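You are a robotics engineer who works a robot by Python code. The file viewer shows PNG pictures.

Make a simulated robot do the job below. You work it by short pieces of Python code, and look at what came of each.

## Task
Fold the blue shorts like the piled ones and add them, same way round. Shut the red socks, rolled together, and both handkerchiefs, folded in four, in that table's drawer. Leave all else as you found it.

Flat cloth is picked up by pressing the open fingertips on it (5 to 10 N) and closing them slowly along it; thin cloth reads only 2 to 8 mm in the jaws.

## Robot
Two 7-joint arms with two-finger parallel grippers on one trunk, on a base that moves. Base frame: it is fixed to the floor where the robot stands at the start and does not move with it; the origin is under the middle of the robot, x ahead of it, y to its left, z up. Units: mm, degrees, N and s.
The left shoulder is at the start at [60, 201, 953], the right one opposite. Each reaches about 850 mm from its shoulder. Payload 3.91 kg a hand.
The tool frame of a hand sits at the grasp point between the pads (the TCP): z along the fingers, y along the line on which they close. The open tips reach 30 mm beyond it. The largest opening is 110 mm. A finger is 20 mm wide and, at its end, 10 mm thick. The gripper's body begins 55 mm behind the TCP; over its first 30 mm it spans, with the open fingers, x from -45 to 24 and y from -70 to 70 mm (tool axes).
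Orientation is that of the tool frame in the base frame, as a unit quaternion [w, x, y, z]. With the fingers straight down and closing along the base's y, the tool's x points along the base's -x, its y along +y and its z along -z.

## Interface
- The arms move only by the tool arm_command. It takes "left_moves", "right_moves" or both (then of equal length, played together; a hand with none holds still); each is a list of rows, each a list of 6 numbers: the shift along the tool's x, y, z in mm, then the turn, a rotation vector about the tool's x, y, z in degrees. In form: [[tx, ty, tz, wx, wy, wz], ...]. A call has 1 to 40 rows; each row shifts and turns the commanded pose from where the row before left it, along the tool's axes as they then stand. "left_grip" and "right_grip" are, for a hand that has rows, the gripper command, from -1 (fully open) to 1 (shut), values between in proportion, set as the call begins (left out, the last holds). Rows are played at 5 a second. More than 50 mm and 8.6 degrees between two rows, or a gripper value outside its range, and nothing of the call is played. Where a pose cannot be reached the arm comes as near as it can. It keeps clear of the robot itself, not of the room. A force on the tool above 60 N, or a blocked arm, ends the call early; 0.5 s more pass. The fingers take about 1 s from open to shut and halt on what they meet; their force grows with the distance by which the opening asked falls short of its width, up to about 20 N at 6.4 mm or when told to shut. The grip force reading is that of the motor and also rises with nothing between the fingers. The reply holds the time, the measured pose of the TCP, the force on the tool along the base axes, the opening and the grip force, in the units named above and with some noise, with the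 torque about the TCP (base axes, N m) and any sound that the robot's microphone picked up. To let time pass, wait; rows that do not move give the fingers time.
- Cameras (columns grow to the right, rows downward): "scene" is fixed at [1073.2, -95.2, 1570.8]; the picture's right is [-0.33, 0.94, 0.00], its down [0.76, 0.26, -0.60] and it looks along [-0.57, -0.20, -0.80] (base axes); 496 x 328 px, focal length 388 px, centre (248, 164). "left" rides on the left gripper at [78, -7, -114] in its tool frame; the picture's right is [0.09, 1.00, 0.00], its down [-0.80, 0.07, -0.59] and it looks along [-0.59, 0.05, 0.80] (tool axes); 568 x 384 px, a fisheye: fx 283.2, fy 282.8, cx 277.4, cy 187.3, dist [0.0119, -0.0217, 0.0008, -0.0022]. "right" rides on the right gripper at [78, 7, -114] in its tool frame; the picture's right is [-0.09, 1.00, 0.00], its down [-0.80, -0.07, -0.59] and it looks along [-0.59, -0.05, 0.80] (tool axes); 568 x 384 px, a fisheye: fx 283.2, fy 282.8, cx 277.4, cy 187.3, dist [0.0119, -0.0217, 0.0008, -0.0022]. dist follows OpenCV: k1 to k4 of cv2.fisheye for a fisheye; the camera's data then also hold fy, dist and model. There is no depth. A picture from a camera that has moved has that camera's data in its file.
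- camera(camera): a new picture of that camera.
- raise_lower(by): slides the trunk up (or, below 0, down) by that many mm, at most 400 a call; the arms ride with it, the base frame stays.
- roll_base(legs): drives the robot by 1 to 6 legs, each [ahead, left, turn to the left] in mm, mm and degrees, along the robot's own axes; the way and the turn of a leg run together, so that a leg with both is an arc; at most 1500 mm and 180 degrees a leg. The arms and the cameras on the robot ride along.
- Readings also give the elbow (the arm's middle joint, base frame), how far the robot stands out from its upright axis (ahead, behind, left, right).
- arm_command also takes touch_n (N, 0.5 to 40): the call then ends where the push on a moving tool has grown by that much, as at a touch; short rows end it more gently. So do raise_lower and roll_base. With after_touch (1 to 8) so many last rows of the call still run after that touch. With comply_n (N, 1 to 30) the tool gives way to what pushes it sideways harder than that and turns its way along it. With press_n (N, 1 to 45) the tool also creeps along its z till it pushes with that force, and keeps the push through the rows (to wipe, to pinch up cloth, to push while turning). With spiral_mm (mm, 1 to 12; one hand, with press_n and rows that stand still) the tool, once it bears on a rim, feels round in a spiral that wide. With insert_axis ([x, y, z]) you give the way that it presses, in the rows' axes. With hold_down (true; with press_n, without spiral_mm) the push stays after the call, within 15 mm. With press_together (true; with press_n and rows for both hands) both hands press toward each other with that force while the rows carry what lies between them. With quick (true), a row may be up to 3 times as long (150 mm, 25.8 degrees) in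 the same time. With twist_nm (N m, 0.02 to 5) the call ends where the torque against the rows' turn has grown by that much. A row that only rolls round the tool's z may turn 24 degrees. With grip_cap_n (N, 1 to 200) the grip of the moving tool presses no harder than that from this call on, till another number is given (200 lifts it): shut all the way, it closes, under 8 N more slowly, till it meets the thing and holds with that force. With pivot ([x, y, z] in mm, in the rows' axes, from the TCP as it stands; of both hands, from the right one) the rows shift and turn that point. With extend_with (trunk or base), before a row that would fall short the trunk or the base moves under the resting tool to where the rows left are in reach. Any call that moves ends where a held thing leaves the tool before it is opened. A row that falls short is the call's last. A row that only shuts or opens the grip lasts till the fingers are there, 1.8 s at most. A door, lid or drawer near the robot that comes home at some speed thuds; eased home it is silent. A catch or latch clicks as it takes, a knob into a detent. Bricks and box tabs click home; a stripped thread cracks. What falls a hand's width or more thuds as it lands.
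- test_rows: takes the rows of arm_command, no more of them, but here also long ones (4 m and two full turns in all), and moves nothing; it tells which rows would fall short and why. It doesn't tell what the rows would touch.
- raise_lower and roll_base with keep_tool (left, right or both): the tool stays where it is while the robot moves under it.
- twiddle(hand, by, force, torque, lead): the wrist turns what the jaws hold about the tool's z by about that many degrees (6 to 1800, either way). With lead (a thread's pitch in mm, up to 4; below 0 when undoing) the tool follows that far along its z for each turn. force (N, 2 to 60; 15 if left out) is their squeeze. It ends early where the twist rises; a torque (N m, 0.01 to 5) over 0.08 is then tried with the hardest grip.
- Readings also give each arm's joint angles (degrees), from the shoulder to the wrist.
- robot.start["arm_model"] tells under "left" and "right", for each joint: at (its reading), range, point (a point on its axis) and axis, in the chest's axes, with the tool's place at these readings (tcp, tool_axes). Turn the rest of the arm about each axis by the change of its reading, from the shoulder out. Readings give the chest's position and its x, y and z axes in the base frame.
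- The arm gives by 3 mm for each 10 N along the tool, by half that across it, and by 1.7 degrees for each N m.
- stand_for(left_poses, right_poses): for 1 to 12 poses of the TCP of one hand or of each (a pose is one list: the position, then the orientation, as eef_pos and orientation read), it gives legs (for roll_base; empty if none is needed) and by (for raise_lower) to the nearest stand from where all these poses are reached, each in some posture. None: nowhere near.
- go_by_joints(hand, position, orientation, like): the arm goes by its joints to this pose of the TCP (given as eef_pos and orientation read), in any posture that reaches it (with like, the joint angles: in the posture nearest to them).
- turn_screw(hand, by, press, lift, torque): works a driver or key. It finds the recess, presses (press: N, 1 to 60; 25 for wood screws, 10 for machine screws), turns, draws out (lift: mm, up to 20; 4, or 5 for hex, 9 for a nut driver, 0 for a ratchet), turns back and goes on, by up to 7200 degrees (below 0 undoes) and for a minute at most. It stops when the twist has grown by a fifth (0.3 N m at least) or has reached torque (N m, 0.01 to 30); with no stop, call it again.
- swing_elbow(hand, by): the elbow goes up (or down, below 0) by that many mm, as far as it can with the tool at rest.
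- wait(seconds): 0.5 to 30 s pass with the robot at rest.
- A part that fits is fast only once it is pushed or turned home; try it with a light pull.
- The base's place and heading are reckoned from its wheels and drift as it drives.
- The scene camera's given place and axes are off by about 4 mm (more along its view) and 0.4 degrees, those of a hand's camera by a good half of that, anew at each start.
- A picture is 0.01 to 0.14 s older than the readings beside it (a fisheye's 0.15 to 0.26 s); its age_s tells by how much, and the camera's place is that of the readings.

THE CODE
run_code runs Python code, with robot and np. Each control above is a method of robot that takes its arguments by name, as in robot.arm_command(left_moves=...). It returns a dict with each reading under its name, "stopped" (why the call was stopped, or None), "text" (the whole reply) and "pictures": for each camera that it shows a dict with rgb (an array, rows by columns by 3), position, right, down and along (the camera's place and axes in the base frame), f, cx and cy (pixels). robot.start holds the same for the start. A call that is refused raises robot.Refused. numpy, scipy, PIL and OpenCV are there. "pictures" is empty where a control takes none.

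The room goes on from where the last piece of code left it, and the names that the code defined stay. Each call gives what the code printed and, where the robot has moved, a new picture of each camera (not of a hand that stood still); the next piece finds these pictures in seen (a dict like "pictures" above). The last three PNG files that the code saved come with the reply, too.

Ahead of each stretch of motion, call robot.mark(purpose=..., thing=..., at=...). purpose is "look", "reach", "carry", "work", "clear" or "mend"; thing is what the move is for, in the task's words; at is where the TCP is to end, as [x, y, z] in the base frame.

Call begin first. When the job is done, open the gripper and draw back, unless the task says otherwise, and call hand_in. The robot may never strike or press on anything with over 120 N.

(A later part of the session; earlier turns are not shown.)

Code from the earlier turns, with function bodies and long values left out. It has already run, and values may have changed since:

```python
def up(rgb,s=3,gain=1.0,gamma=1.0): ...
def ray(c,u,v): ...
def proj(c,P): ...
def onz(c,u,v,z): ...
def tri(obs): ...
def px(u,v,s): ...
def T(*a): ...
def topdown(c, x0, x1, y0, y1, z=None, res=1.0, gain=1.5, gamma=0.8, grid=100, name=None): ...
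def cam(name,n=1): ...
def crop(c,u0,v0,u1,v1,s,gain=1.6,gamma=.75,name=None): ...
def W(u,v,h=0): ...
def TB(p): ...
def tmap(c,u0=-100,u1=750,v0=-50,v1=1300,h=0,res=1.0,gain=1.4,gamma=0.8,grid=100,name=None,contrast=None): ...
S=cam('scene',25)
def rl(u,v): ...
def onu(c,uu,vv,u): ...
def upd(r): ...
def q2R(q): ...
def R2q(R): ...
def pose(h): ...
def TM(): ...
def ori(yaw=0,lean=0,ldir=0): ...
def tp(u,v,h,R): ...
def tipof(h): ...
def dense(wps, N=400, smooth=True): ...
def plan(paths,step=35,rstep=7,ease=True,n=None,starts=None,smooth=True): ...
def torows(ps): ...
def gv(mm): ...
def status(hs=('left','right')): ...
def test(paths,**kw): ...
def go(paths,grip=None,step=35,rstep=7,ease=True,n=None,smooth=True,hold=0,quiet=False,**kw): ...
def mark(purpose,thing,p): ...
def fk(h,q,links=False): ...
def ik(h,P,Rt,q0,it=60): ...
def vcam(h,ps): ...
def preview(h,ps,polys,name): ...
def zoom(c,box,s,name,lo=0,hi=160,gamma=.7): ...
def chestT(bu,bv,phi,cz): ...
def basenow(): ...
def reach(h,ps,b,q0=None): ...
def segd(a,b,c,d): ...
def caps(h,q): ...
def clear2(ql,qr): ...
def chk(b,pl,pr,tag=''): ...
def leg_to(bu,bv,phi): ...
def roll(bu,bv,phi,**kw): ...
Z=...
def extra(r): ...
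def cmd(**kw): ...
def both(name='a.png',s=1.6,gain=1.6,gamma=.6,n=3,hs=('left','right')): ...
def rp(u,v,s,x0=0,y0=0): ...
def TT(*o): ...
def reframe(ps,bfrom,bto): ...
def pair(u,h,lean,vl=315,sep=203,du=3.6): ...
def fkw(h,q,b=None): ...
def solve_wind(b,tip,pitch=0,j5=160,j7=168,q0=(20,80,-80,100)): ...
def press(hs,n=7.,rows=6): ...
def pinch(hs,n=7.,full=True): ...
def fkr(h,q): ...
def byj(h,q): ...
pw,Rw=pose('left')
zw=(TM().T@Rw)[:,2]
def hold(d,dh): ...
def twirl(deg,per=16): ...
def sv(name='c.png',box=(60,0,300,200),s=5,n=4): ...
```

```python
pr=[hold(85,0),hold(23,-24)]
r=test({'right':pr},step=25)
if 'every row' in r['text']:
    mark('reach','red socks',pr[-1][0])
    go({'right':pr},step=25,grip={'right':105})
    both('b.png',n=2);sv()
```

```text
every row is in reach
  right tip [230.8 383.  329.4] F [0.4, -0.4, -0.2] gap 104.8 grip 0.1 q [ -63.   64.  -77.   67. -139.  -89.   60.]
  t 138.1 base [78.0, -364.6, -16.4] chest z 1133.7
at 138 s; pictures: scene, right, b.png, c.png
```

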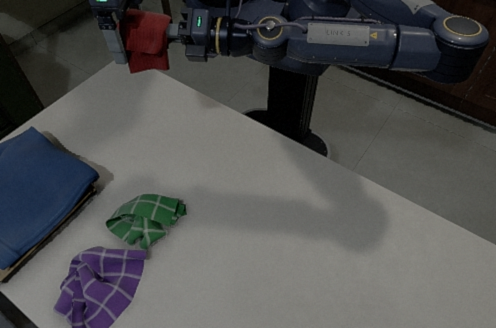

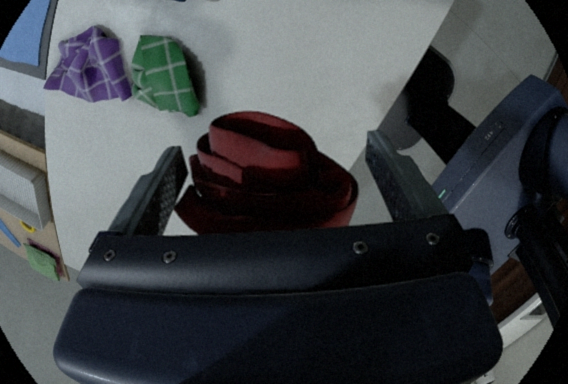

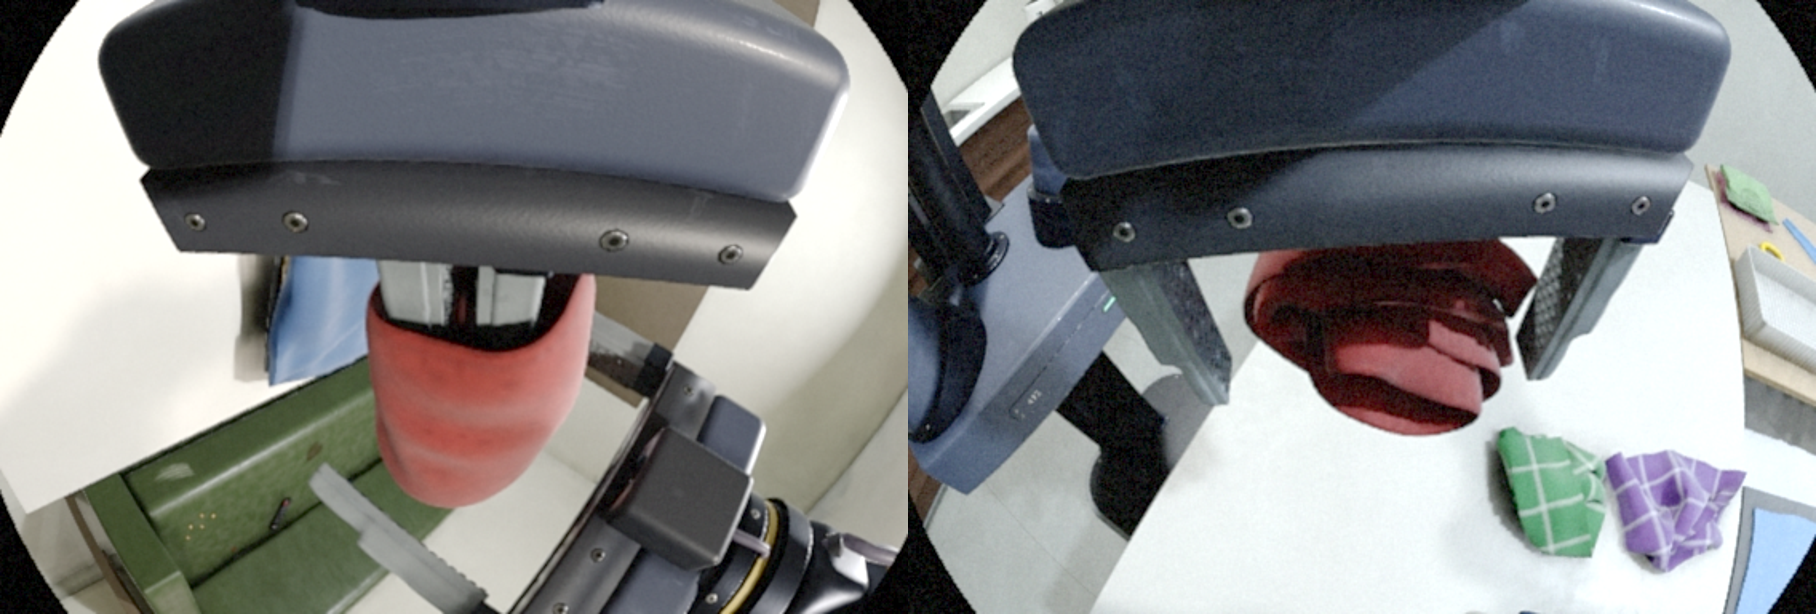

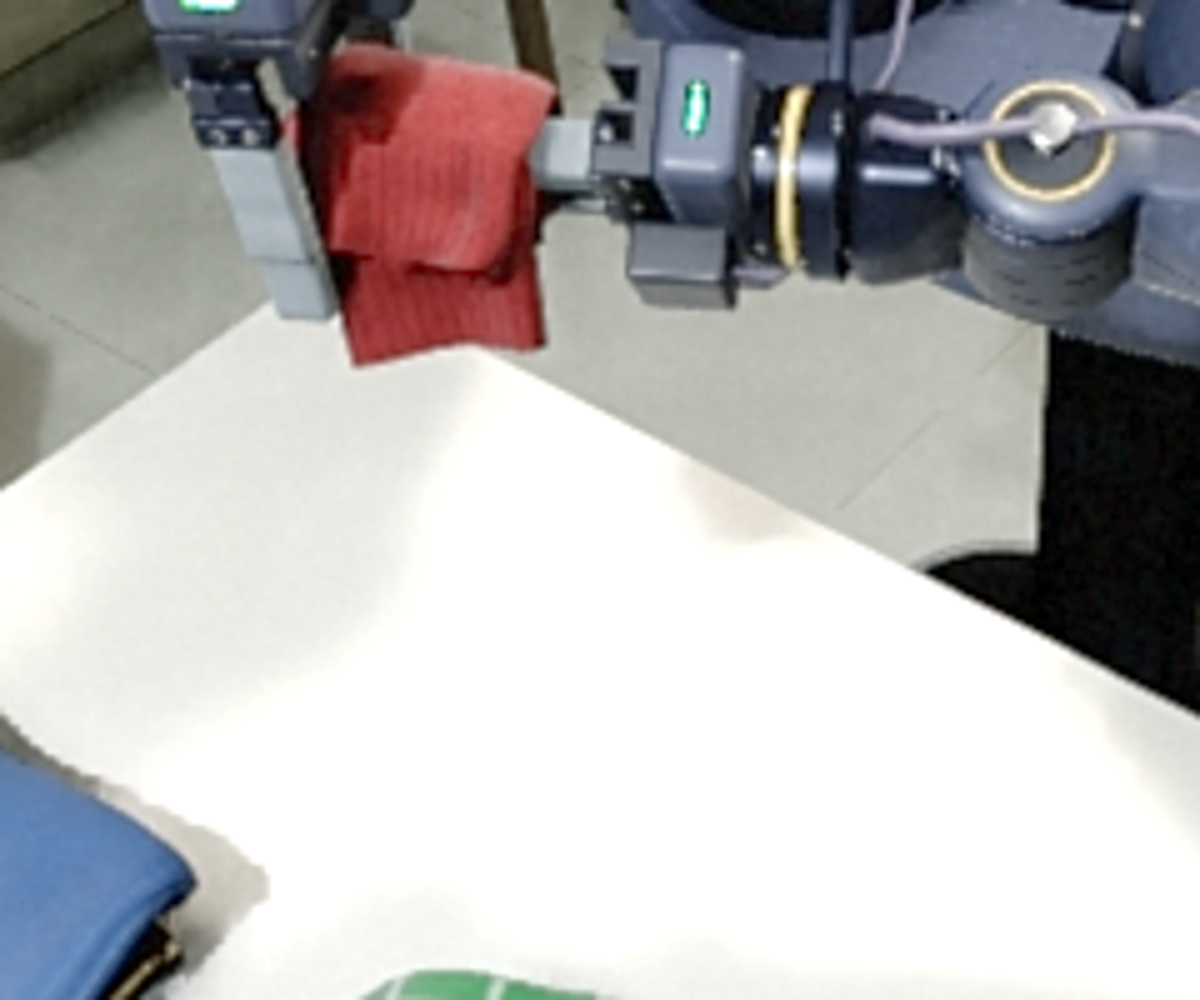

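```python
tw=tipof('left');yw=np.array([0.87,0.5,0])
for d in (0,10,20,30,40):
    print(d,[((proj(S,W(*(tw+zw*d+yw*o+[0,0,dh])))-[60,0]+.5)*5).round() for o,dh in ((0,35),(38,0),(36,-35))])
zoom(cam('right',15),(170,130,430,300),5.5,'a.png',hi=70,gamma=.6)
print(tipof('right')-tw,(tipof('right')-tw)@zw)
```

```text
0 [array([382.,  88.]), array([376., 240.]), array([400., 316.])]
10 [array([354.,  87.]), array([348., 238.]), array([373., 315.])]
20 [array([326.,  85.]), array([320., 236.]), array([346., 313.])]
30 [array([298.,  84.]), array([293., 235.]), array([320., 312.])]
40 [array([270.,  82.]), array([265., 233.]), array([293., 310.])]
[ 13.07579418 -19.21883108 -24.83841732] 23.18322720631684
at 138 s; pictures: a.png
```

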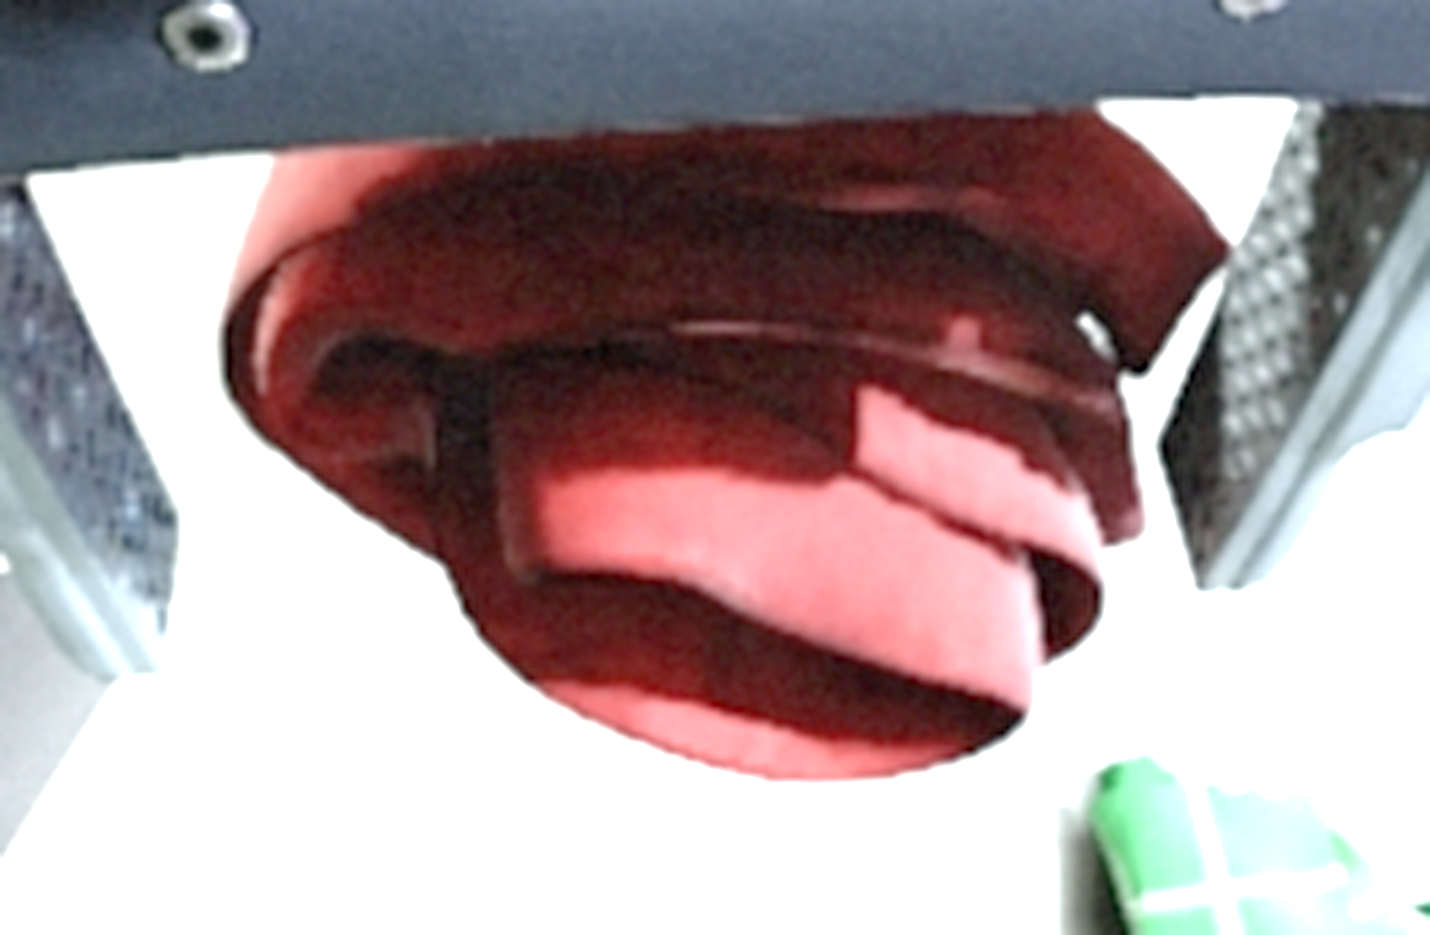

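```python
mark('work','red socks',hold(17,-26)[0])
go({'right':[hold(17,-26)]},n=2,grip={'right':45},quiet=True)
cmd(right_moves=[Z],right_grip=1,grip_cap_n=9);status()
both('b.png',n=2);sv()
```

```text
left tip [216.8 401.5 354.4] F [-3.3, 0.2, -0.4] gap 6.5 grip 19.8 q [  59.   70.   81.  121. -151.   -0. -174.]
  right tip [227.2 387.5 327.9] F [4.2, -0.8, 0.0] gap 37.2 grip 6.4 q [ -64.   64.  -77.   68. -139.  -88.   60.]
  t 141.1 base [78.0, -364.6, -16.4] chest z 1133.7
at 142 s; pictures: scene, right, b.png, c.png
```

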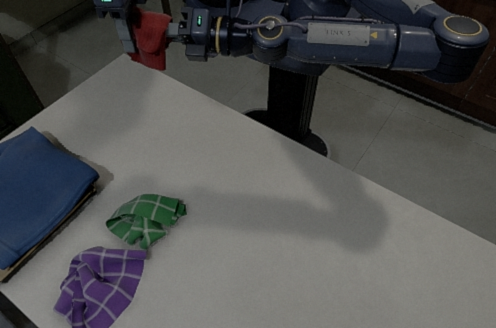

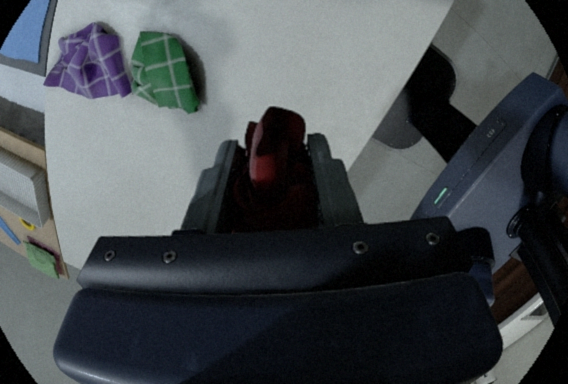

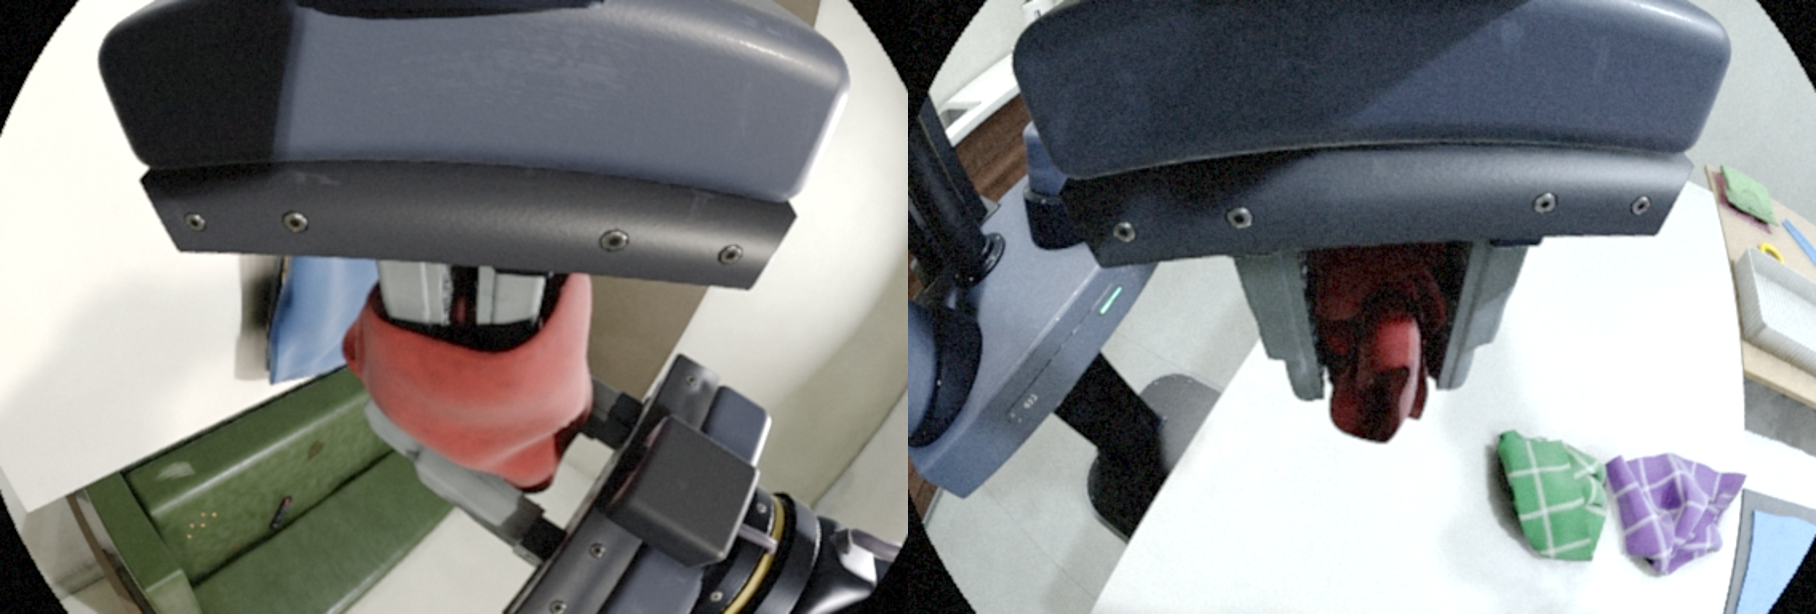

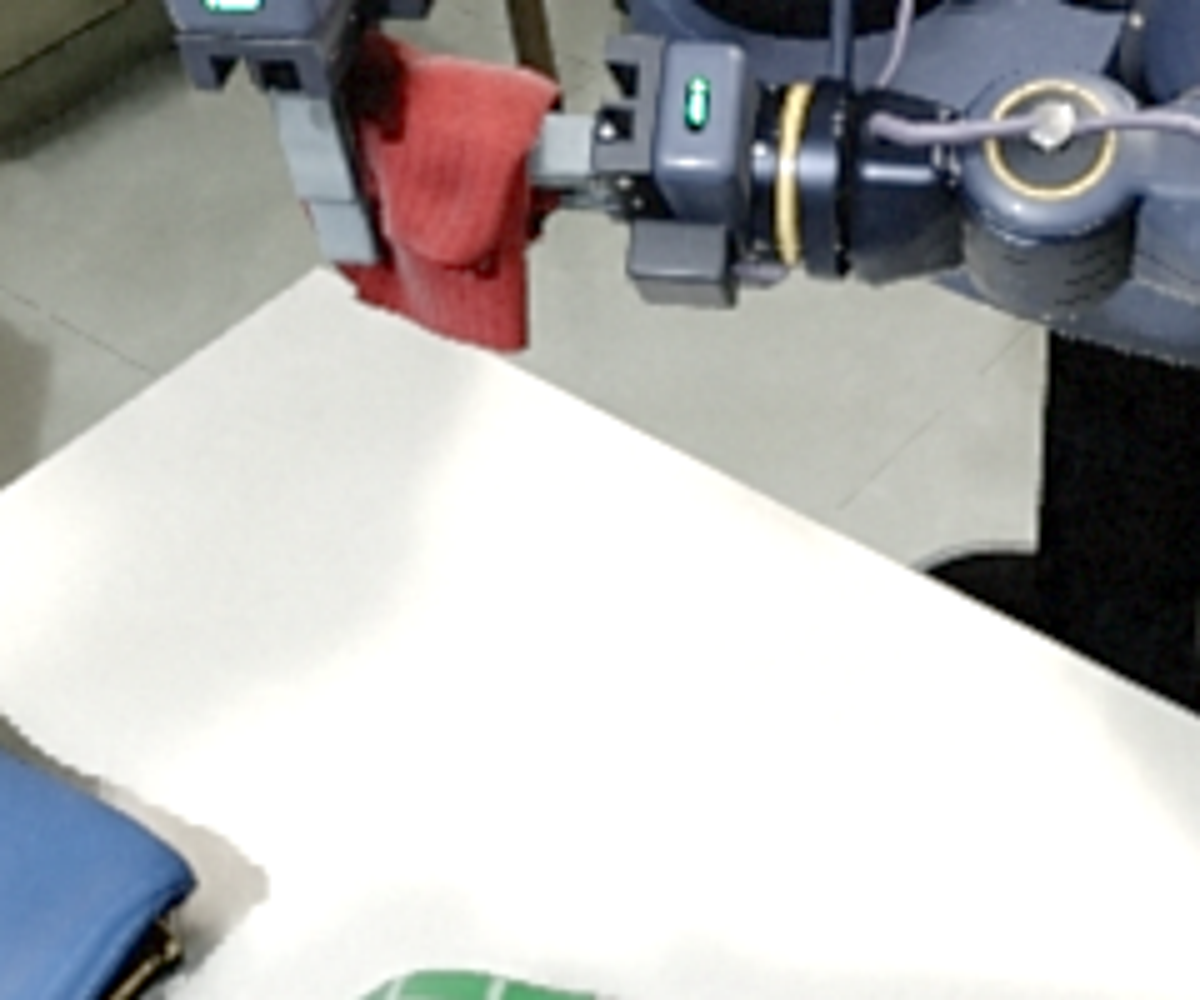

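```python
cmd(left_moves=[Z],left_grip=gv(13));status()
go({'right':[hold(33,-26)]},step=6,ease=False,grip={'right':0})
status();both('b.png',n=2);sv()
```

```text
left tip [215.3 402.  354.2] F [-2.5, 1.9, -1.9] gap 12.0 grip 0.1 q [  59.   69.   81.  121. -151.   -1. -173.]
  right tip [227.1 387.4 328.3] F [3.7, -2.8, 1.6] gap 32.0 grip 7.8 q [ -64.   64.  -77.   68. -139.  -88.   61.]
  t 144.2 base [78.0, -364.6, -16.4] chest z 1133.7
  right tip [233.8 374.  328.3] F [0.8, -0.6, 0.2] gap 16.1 grip 2.3 q [ -62.   64.  -77.   67. -139.  -89.   59.]
  t 145.5 base [78.0, -364.6, -16.4] chest z 1133.7
  left tip [216.2 402.  354.5] F [0.1, 0.4, -0.9] gap 12.5 grip 0.0 q [  59.   69.   81.  121. -151.   -0. -173.]
  right tip [233.8 374.  328.3] F [0.8, -0.6, 0.2] gap 16.1 grip 2.3 q [ -62.   64.  -77.   67. -139.  -89.   59.]
  t 145.5 base [78.0, -364.6, -16.4] chest z 1133.7
at 146 s; pictures: scene, right, left, b.png, c.png
```

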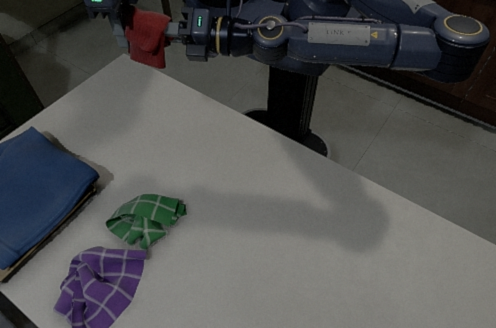

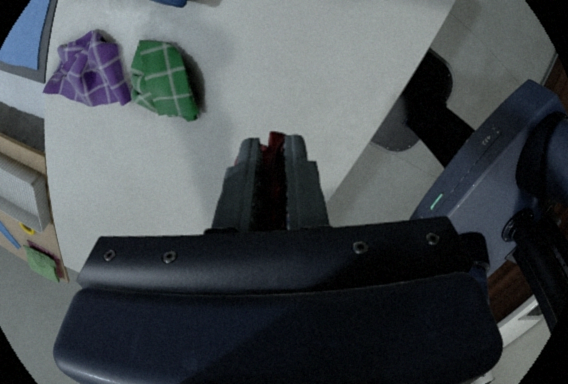

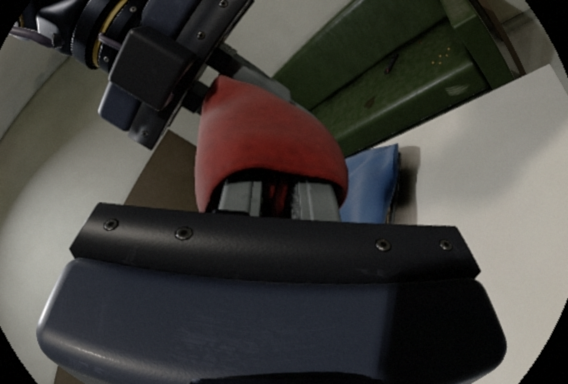

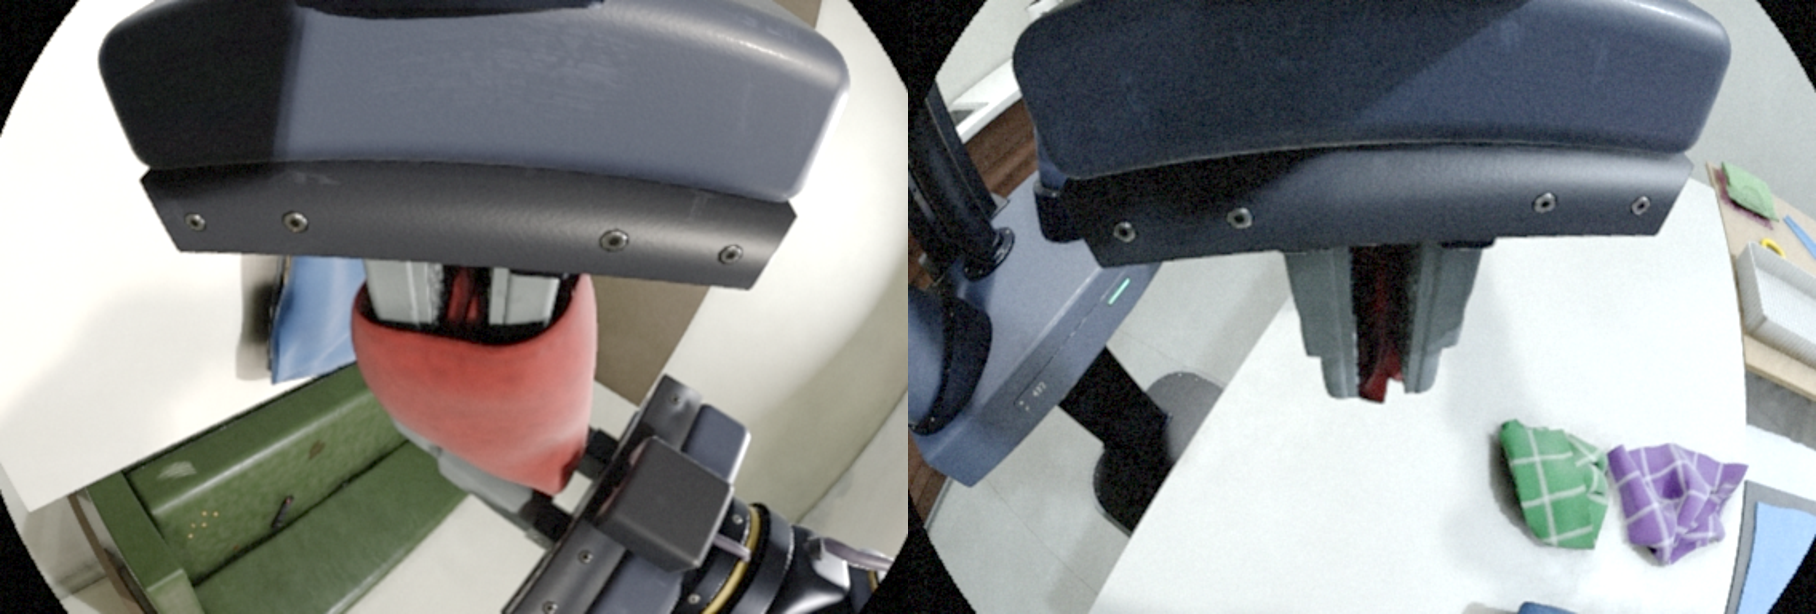

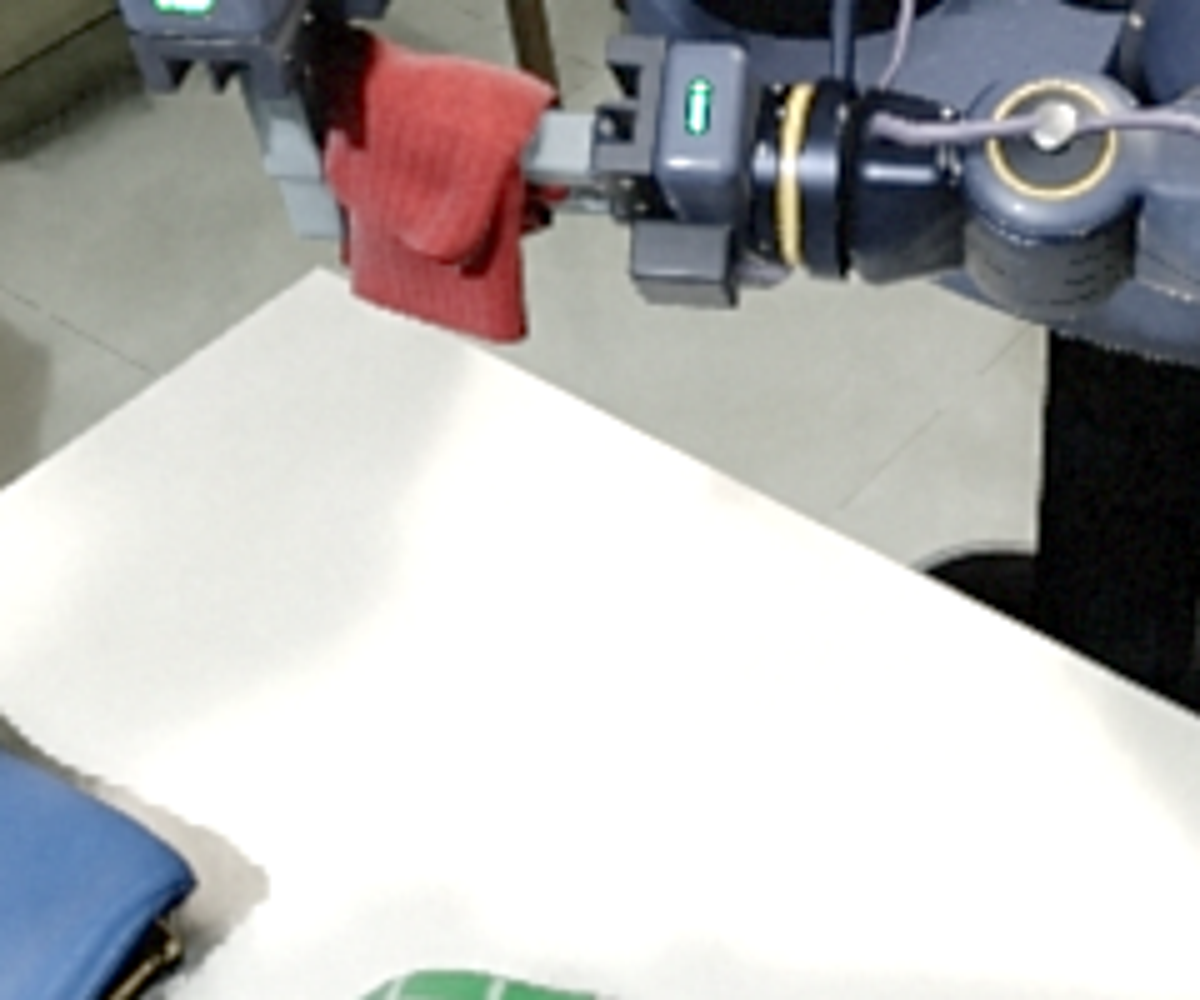

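```python
cmd(right_moves=[Z],right_grip=1,grip_cap_n=15);status()
zoom(cam('right',20),(210,130,380,270),8,'a.png',hi=60,gamma=.6)
zoom(cam('left',8),(190,150,420,350),6,'b.png',hi=140,gamma=.7);sv(box=(90,0,210,90),s=11,n=12)
```

```text
left tip [215.8 402.1 354.4] F [-0.6, 1.2, -1.3] gap 12.5 grip 0.0 q [  59.   69.   81.  121. -151.   -0. -173.]
  right tip [233.8 374.2 328. ] F [1.2, -1.2, 0.4] gap 10.1 grip 13.9 q [ -62.   64.  -77.   67. -139.  -89.   59.]
  t 147.4 base [78.0, -364.6, -16.4] chest z 1133.7
at 151 s; pictures: scene, a.png, b.png, c.png
```

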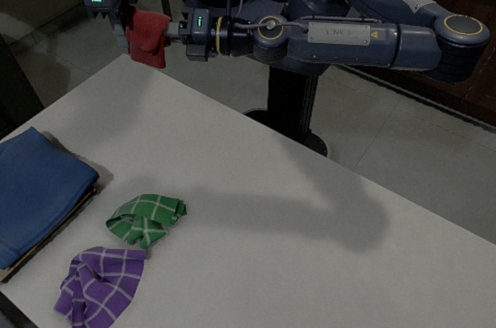

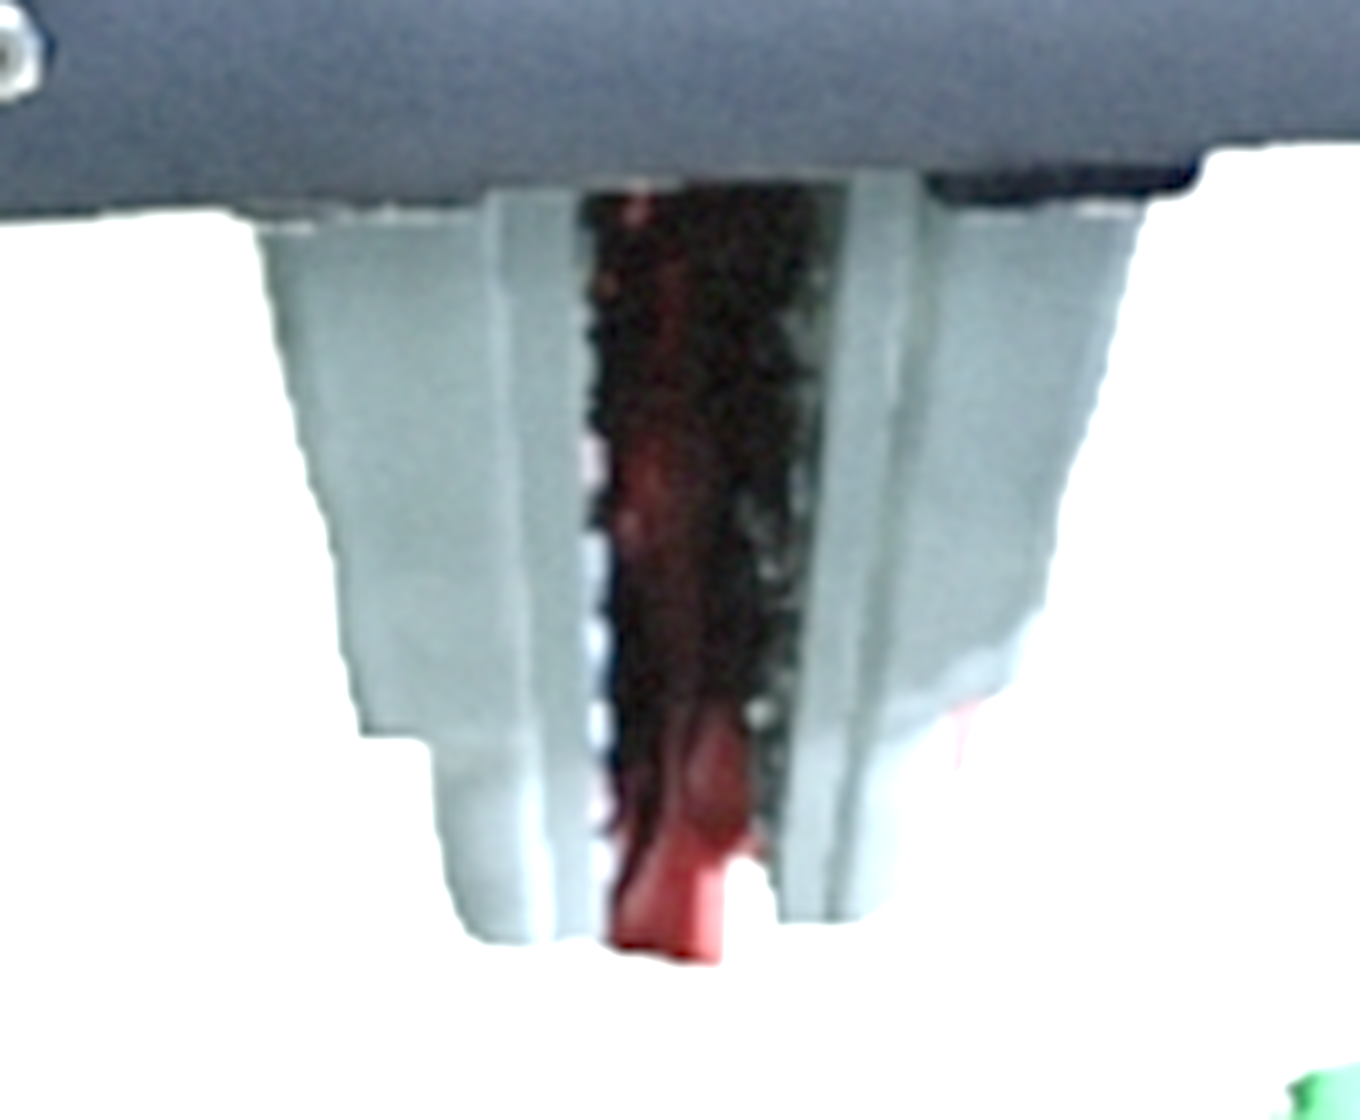

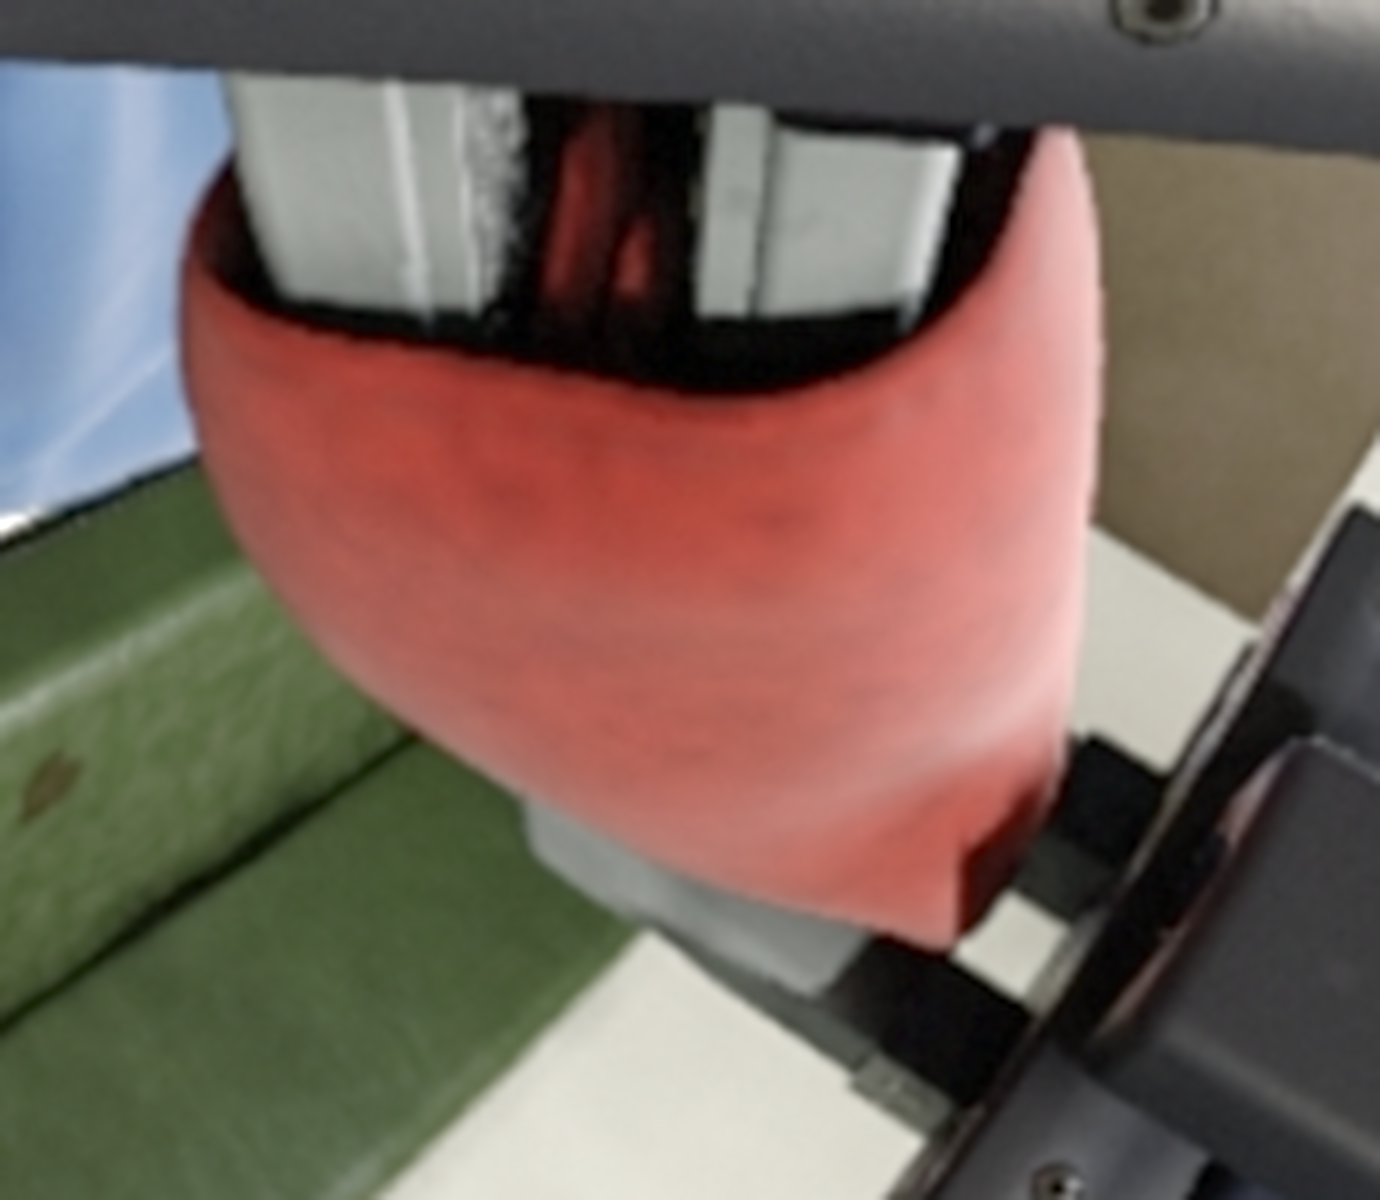

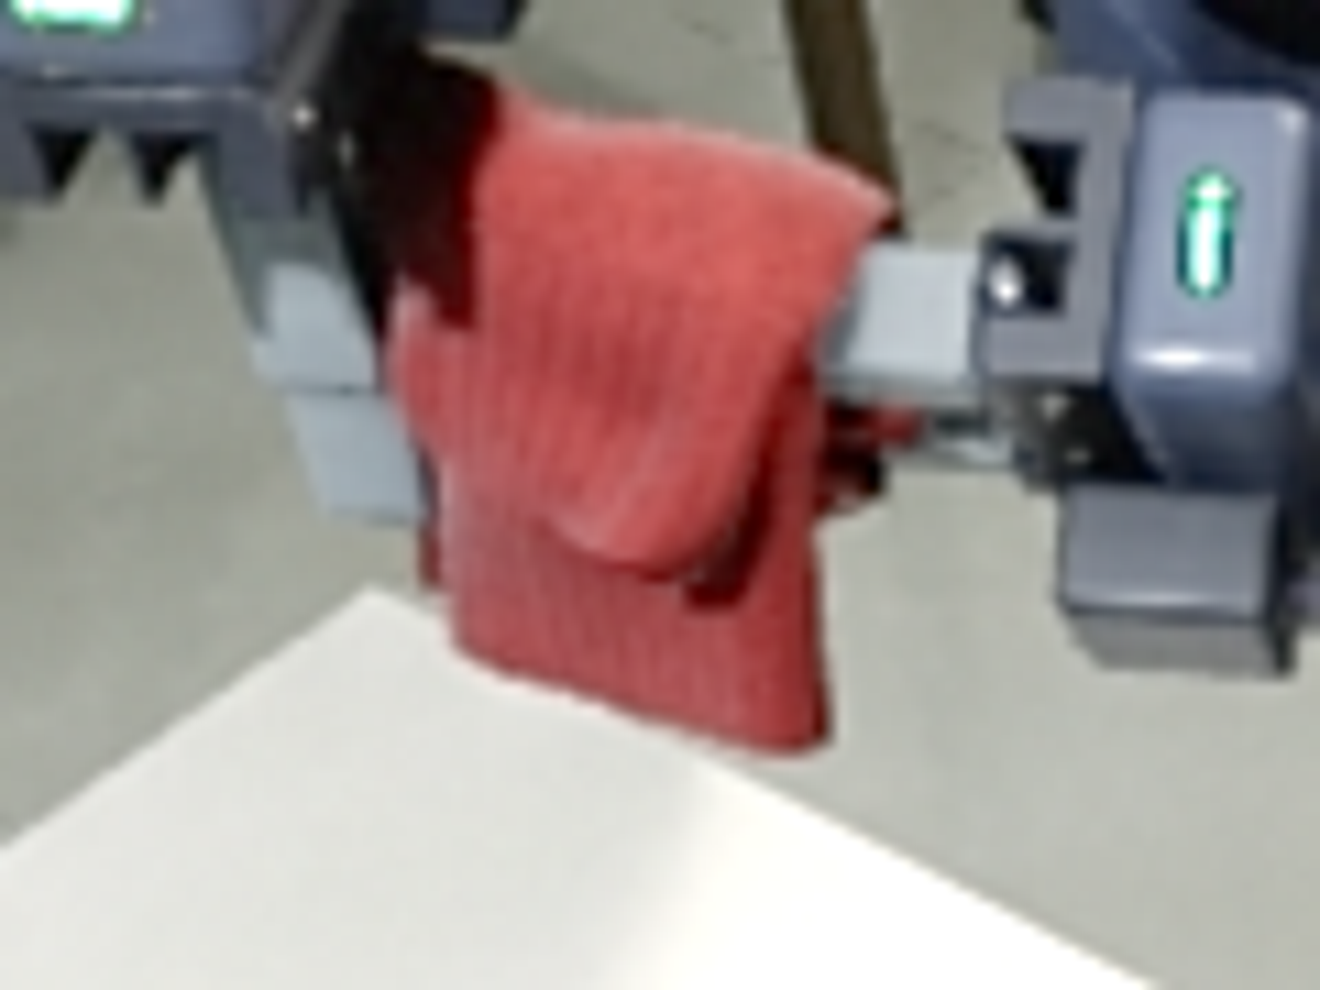

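```python
go({'right':[hold(63,-26)]},step=7,ease=False)
status(['left']);both('b.png',n=2);sv(box=(70,0,210,100),s=9,n=4)
```

```text
right tip [248.8 347.5 327.6] F [0.4, 0.1, -0.1] gap 7.3 grip 15.9 q [ -59.   63.  -77.   66. -140.  -88.   56.]
  t 156.0 base [78.0, -364.6, -16.4] chest z 1133.7
  left tip [216.  401.8 354.5] F [0.6, -0.4, -0.6] gap 12.5 grip 0.3 q [  59.   69.   81.  121. -151.   -0. -173.]
  t 156.0 base [78.0, -364.6, -16.4] chest z 1133.7
at 156 s; pictures: scene, right, b.png, c.png
```

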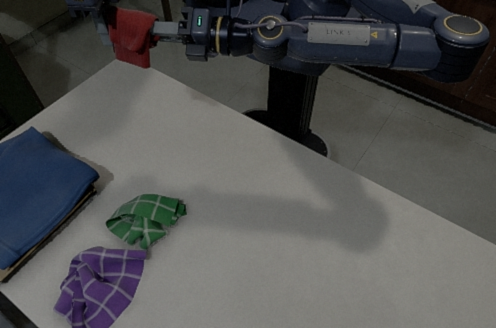

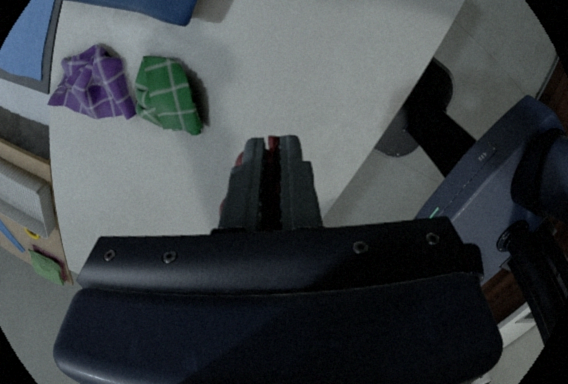

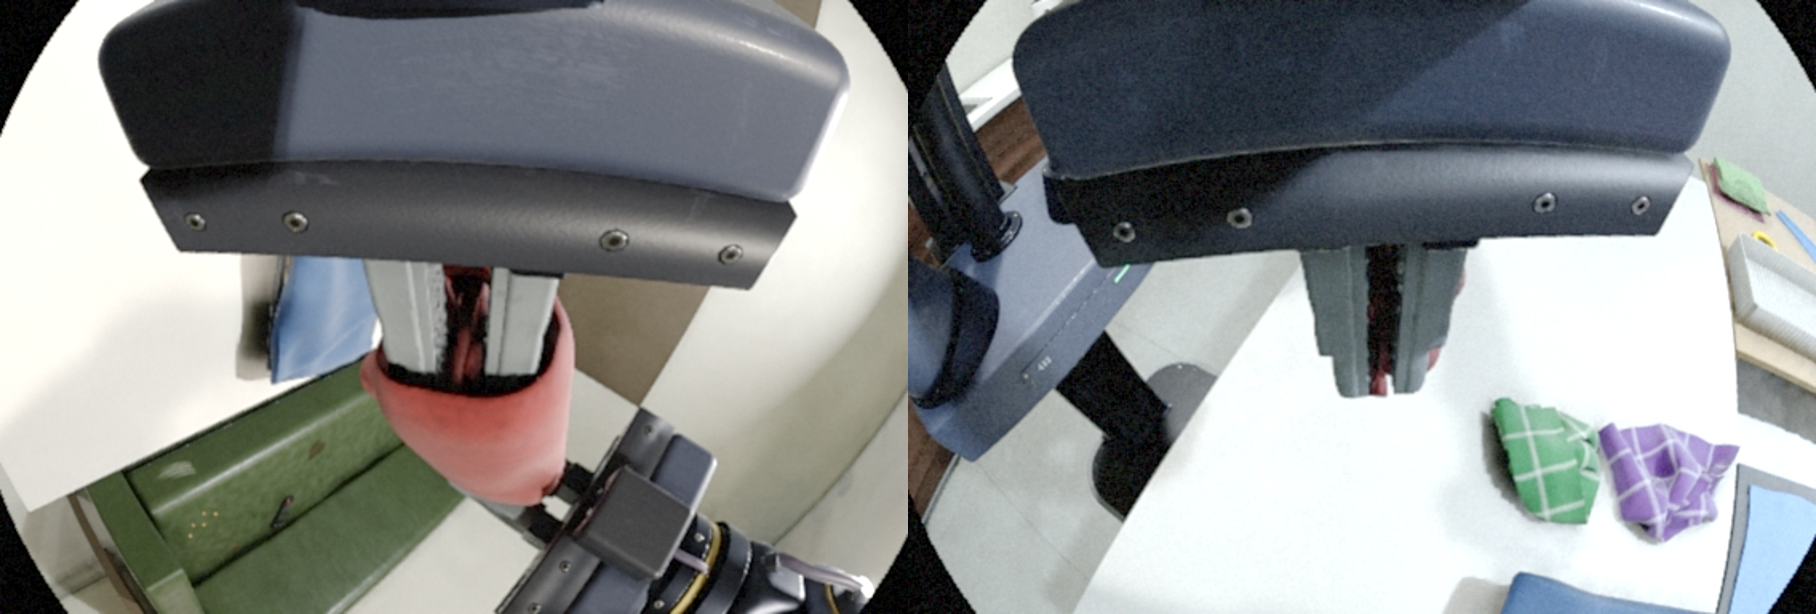

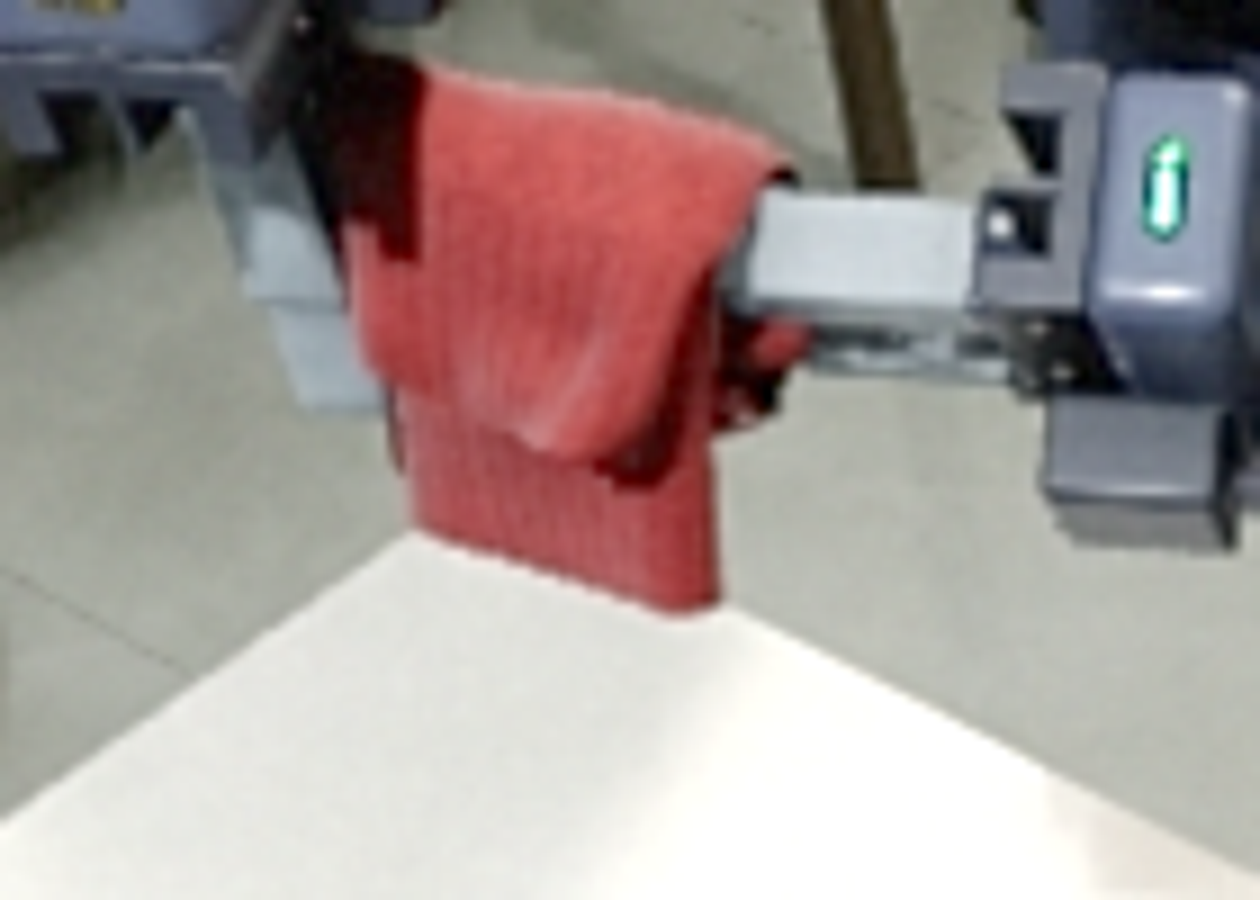

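```python
mark('carry','red socks',hold(125,-26)[0])
go({'right':[hold(128,-26)]},step=12)
status(['left']);both('b.png',n=2);sv(box=(40,0,210,110),s=8,n=4)
zoom(cam('left',8),(190,170,400,350),6,'a.png',hi=140,gamma=.7)
```

```text
right tip [282.6 291.5 328.6] F [0.2, -0.2, 0.0] gap 7.3 grip 16.5 q [ -50.   62.  -77.   61. -140.  -89.   51.]
  t 157.9 base [78.0, -364.6, -16.4] chest z 1133.7
  left tip [215.9 401.7 354.7] F [0.8, -0.1, -0.5] gap 12.5 grip 0.1 q [  59.   69.   81.  121. -151.   -0. -173.]
  t 157.9 base [78.0, -364.6, -16.4] chest z 1133.7
at 160 s; pictures: scene, right, b.png, c.png, a.png
```

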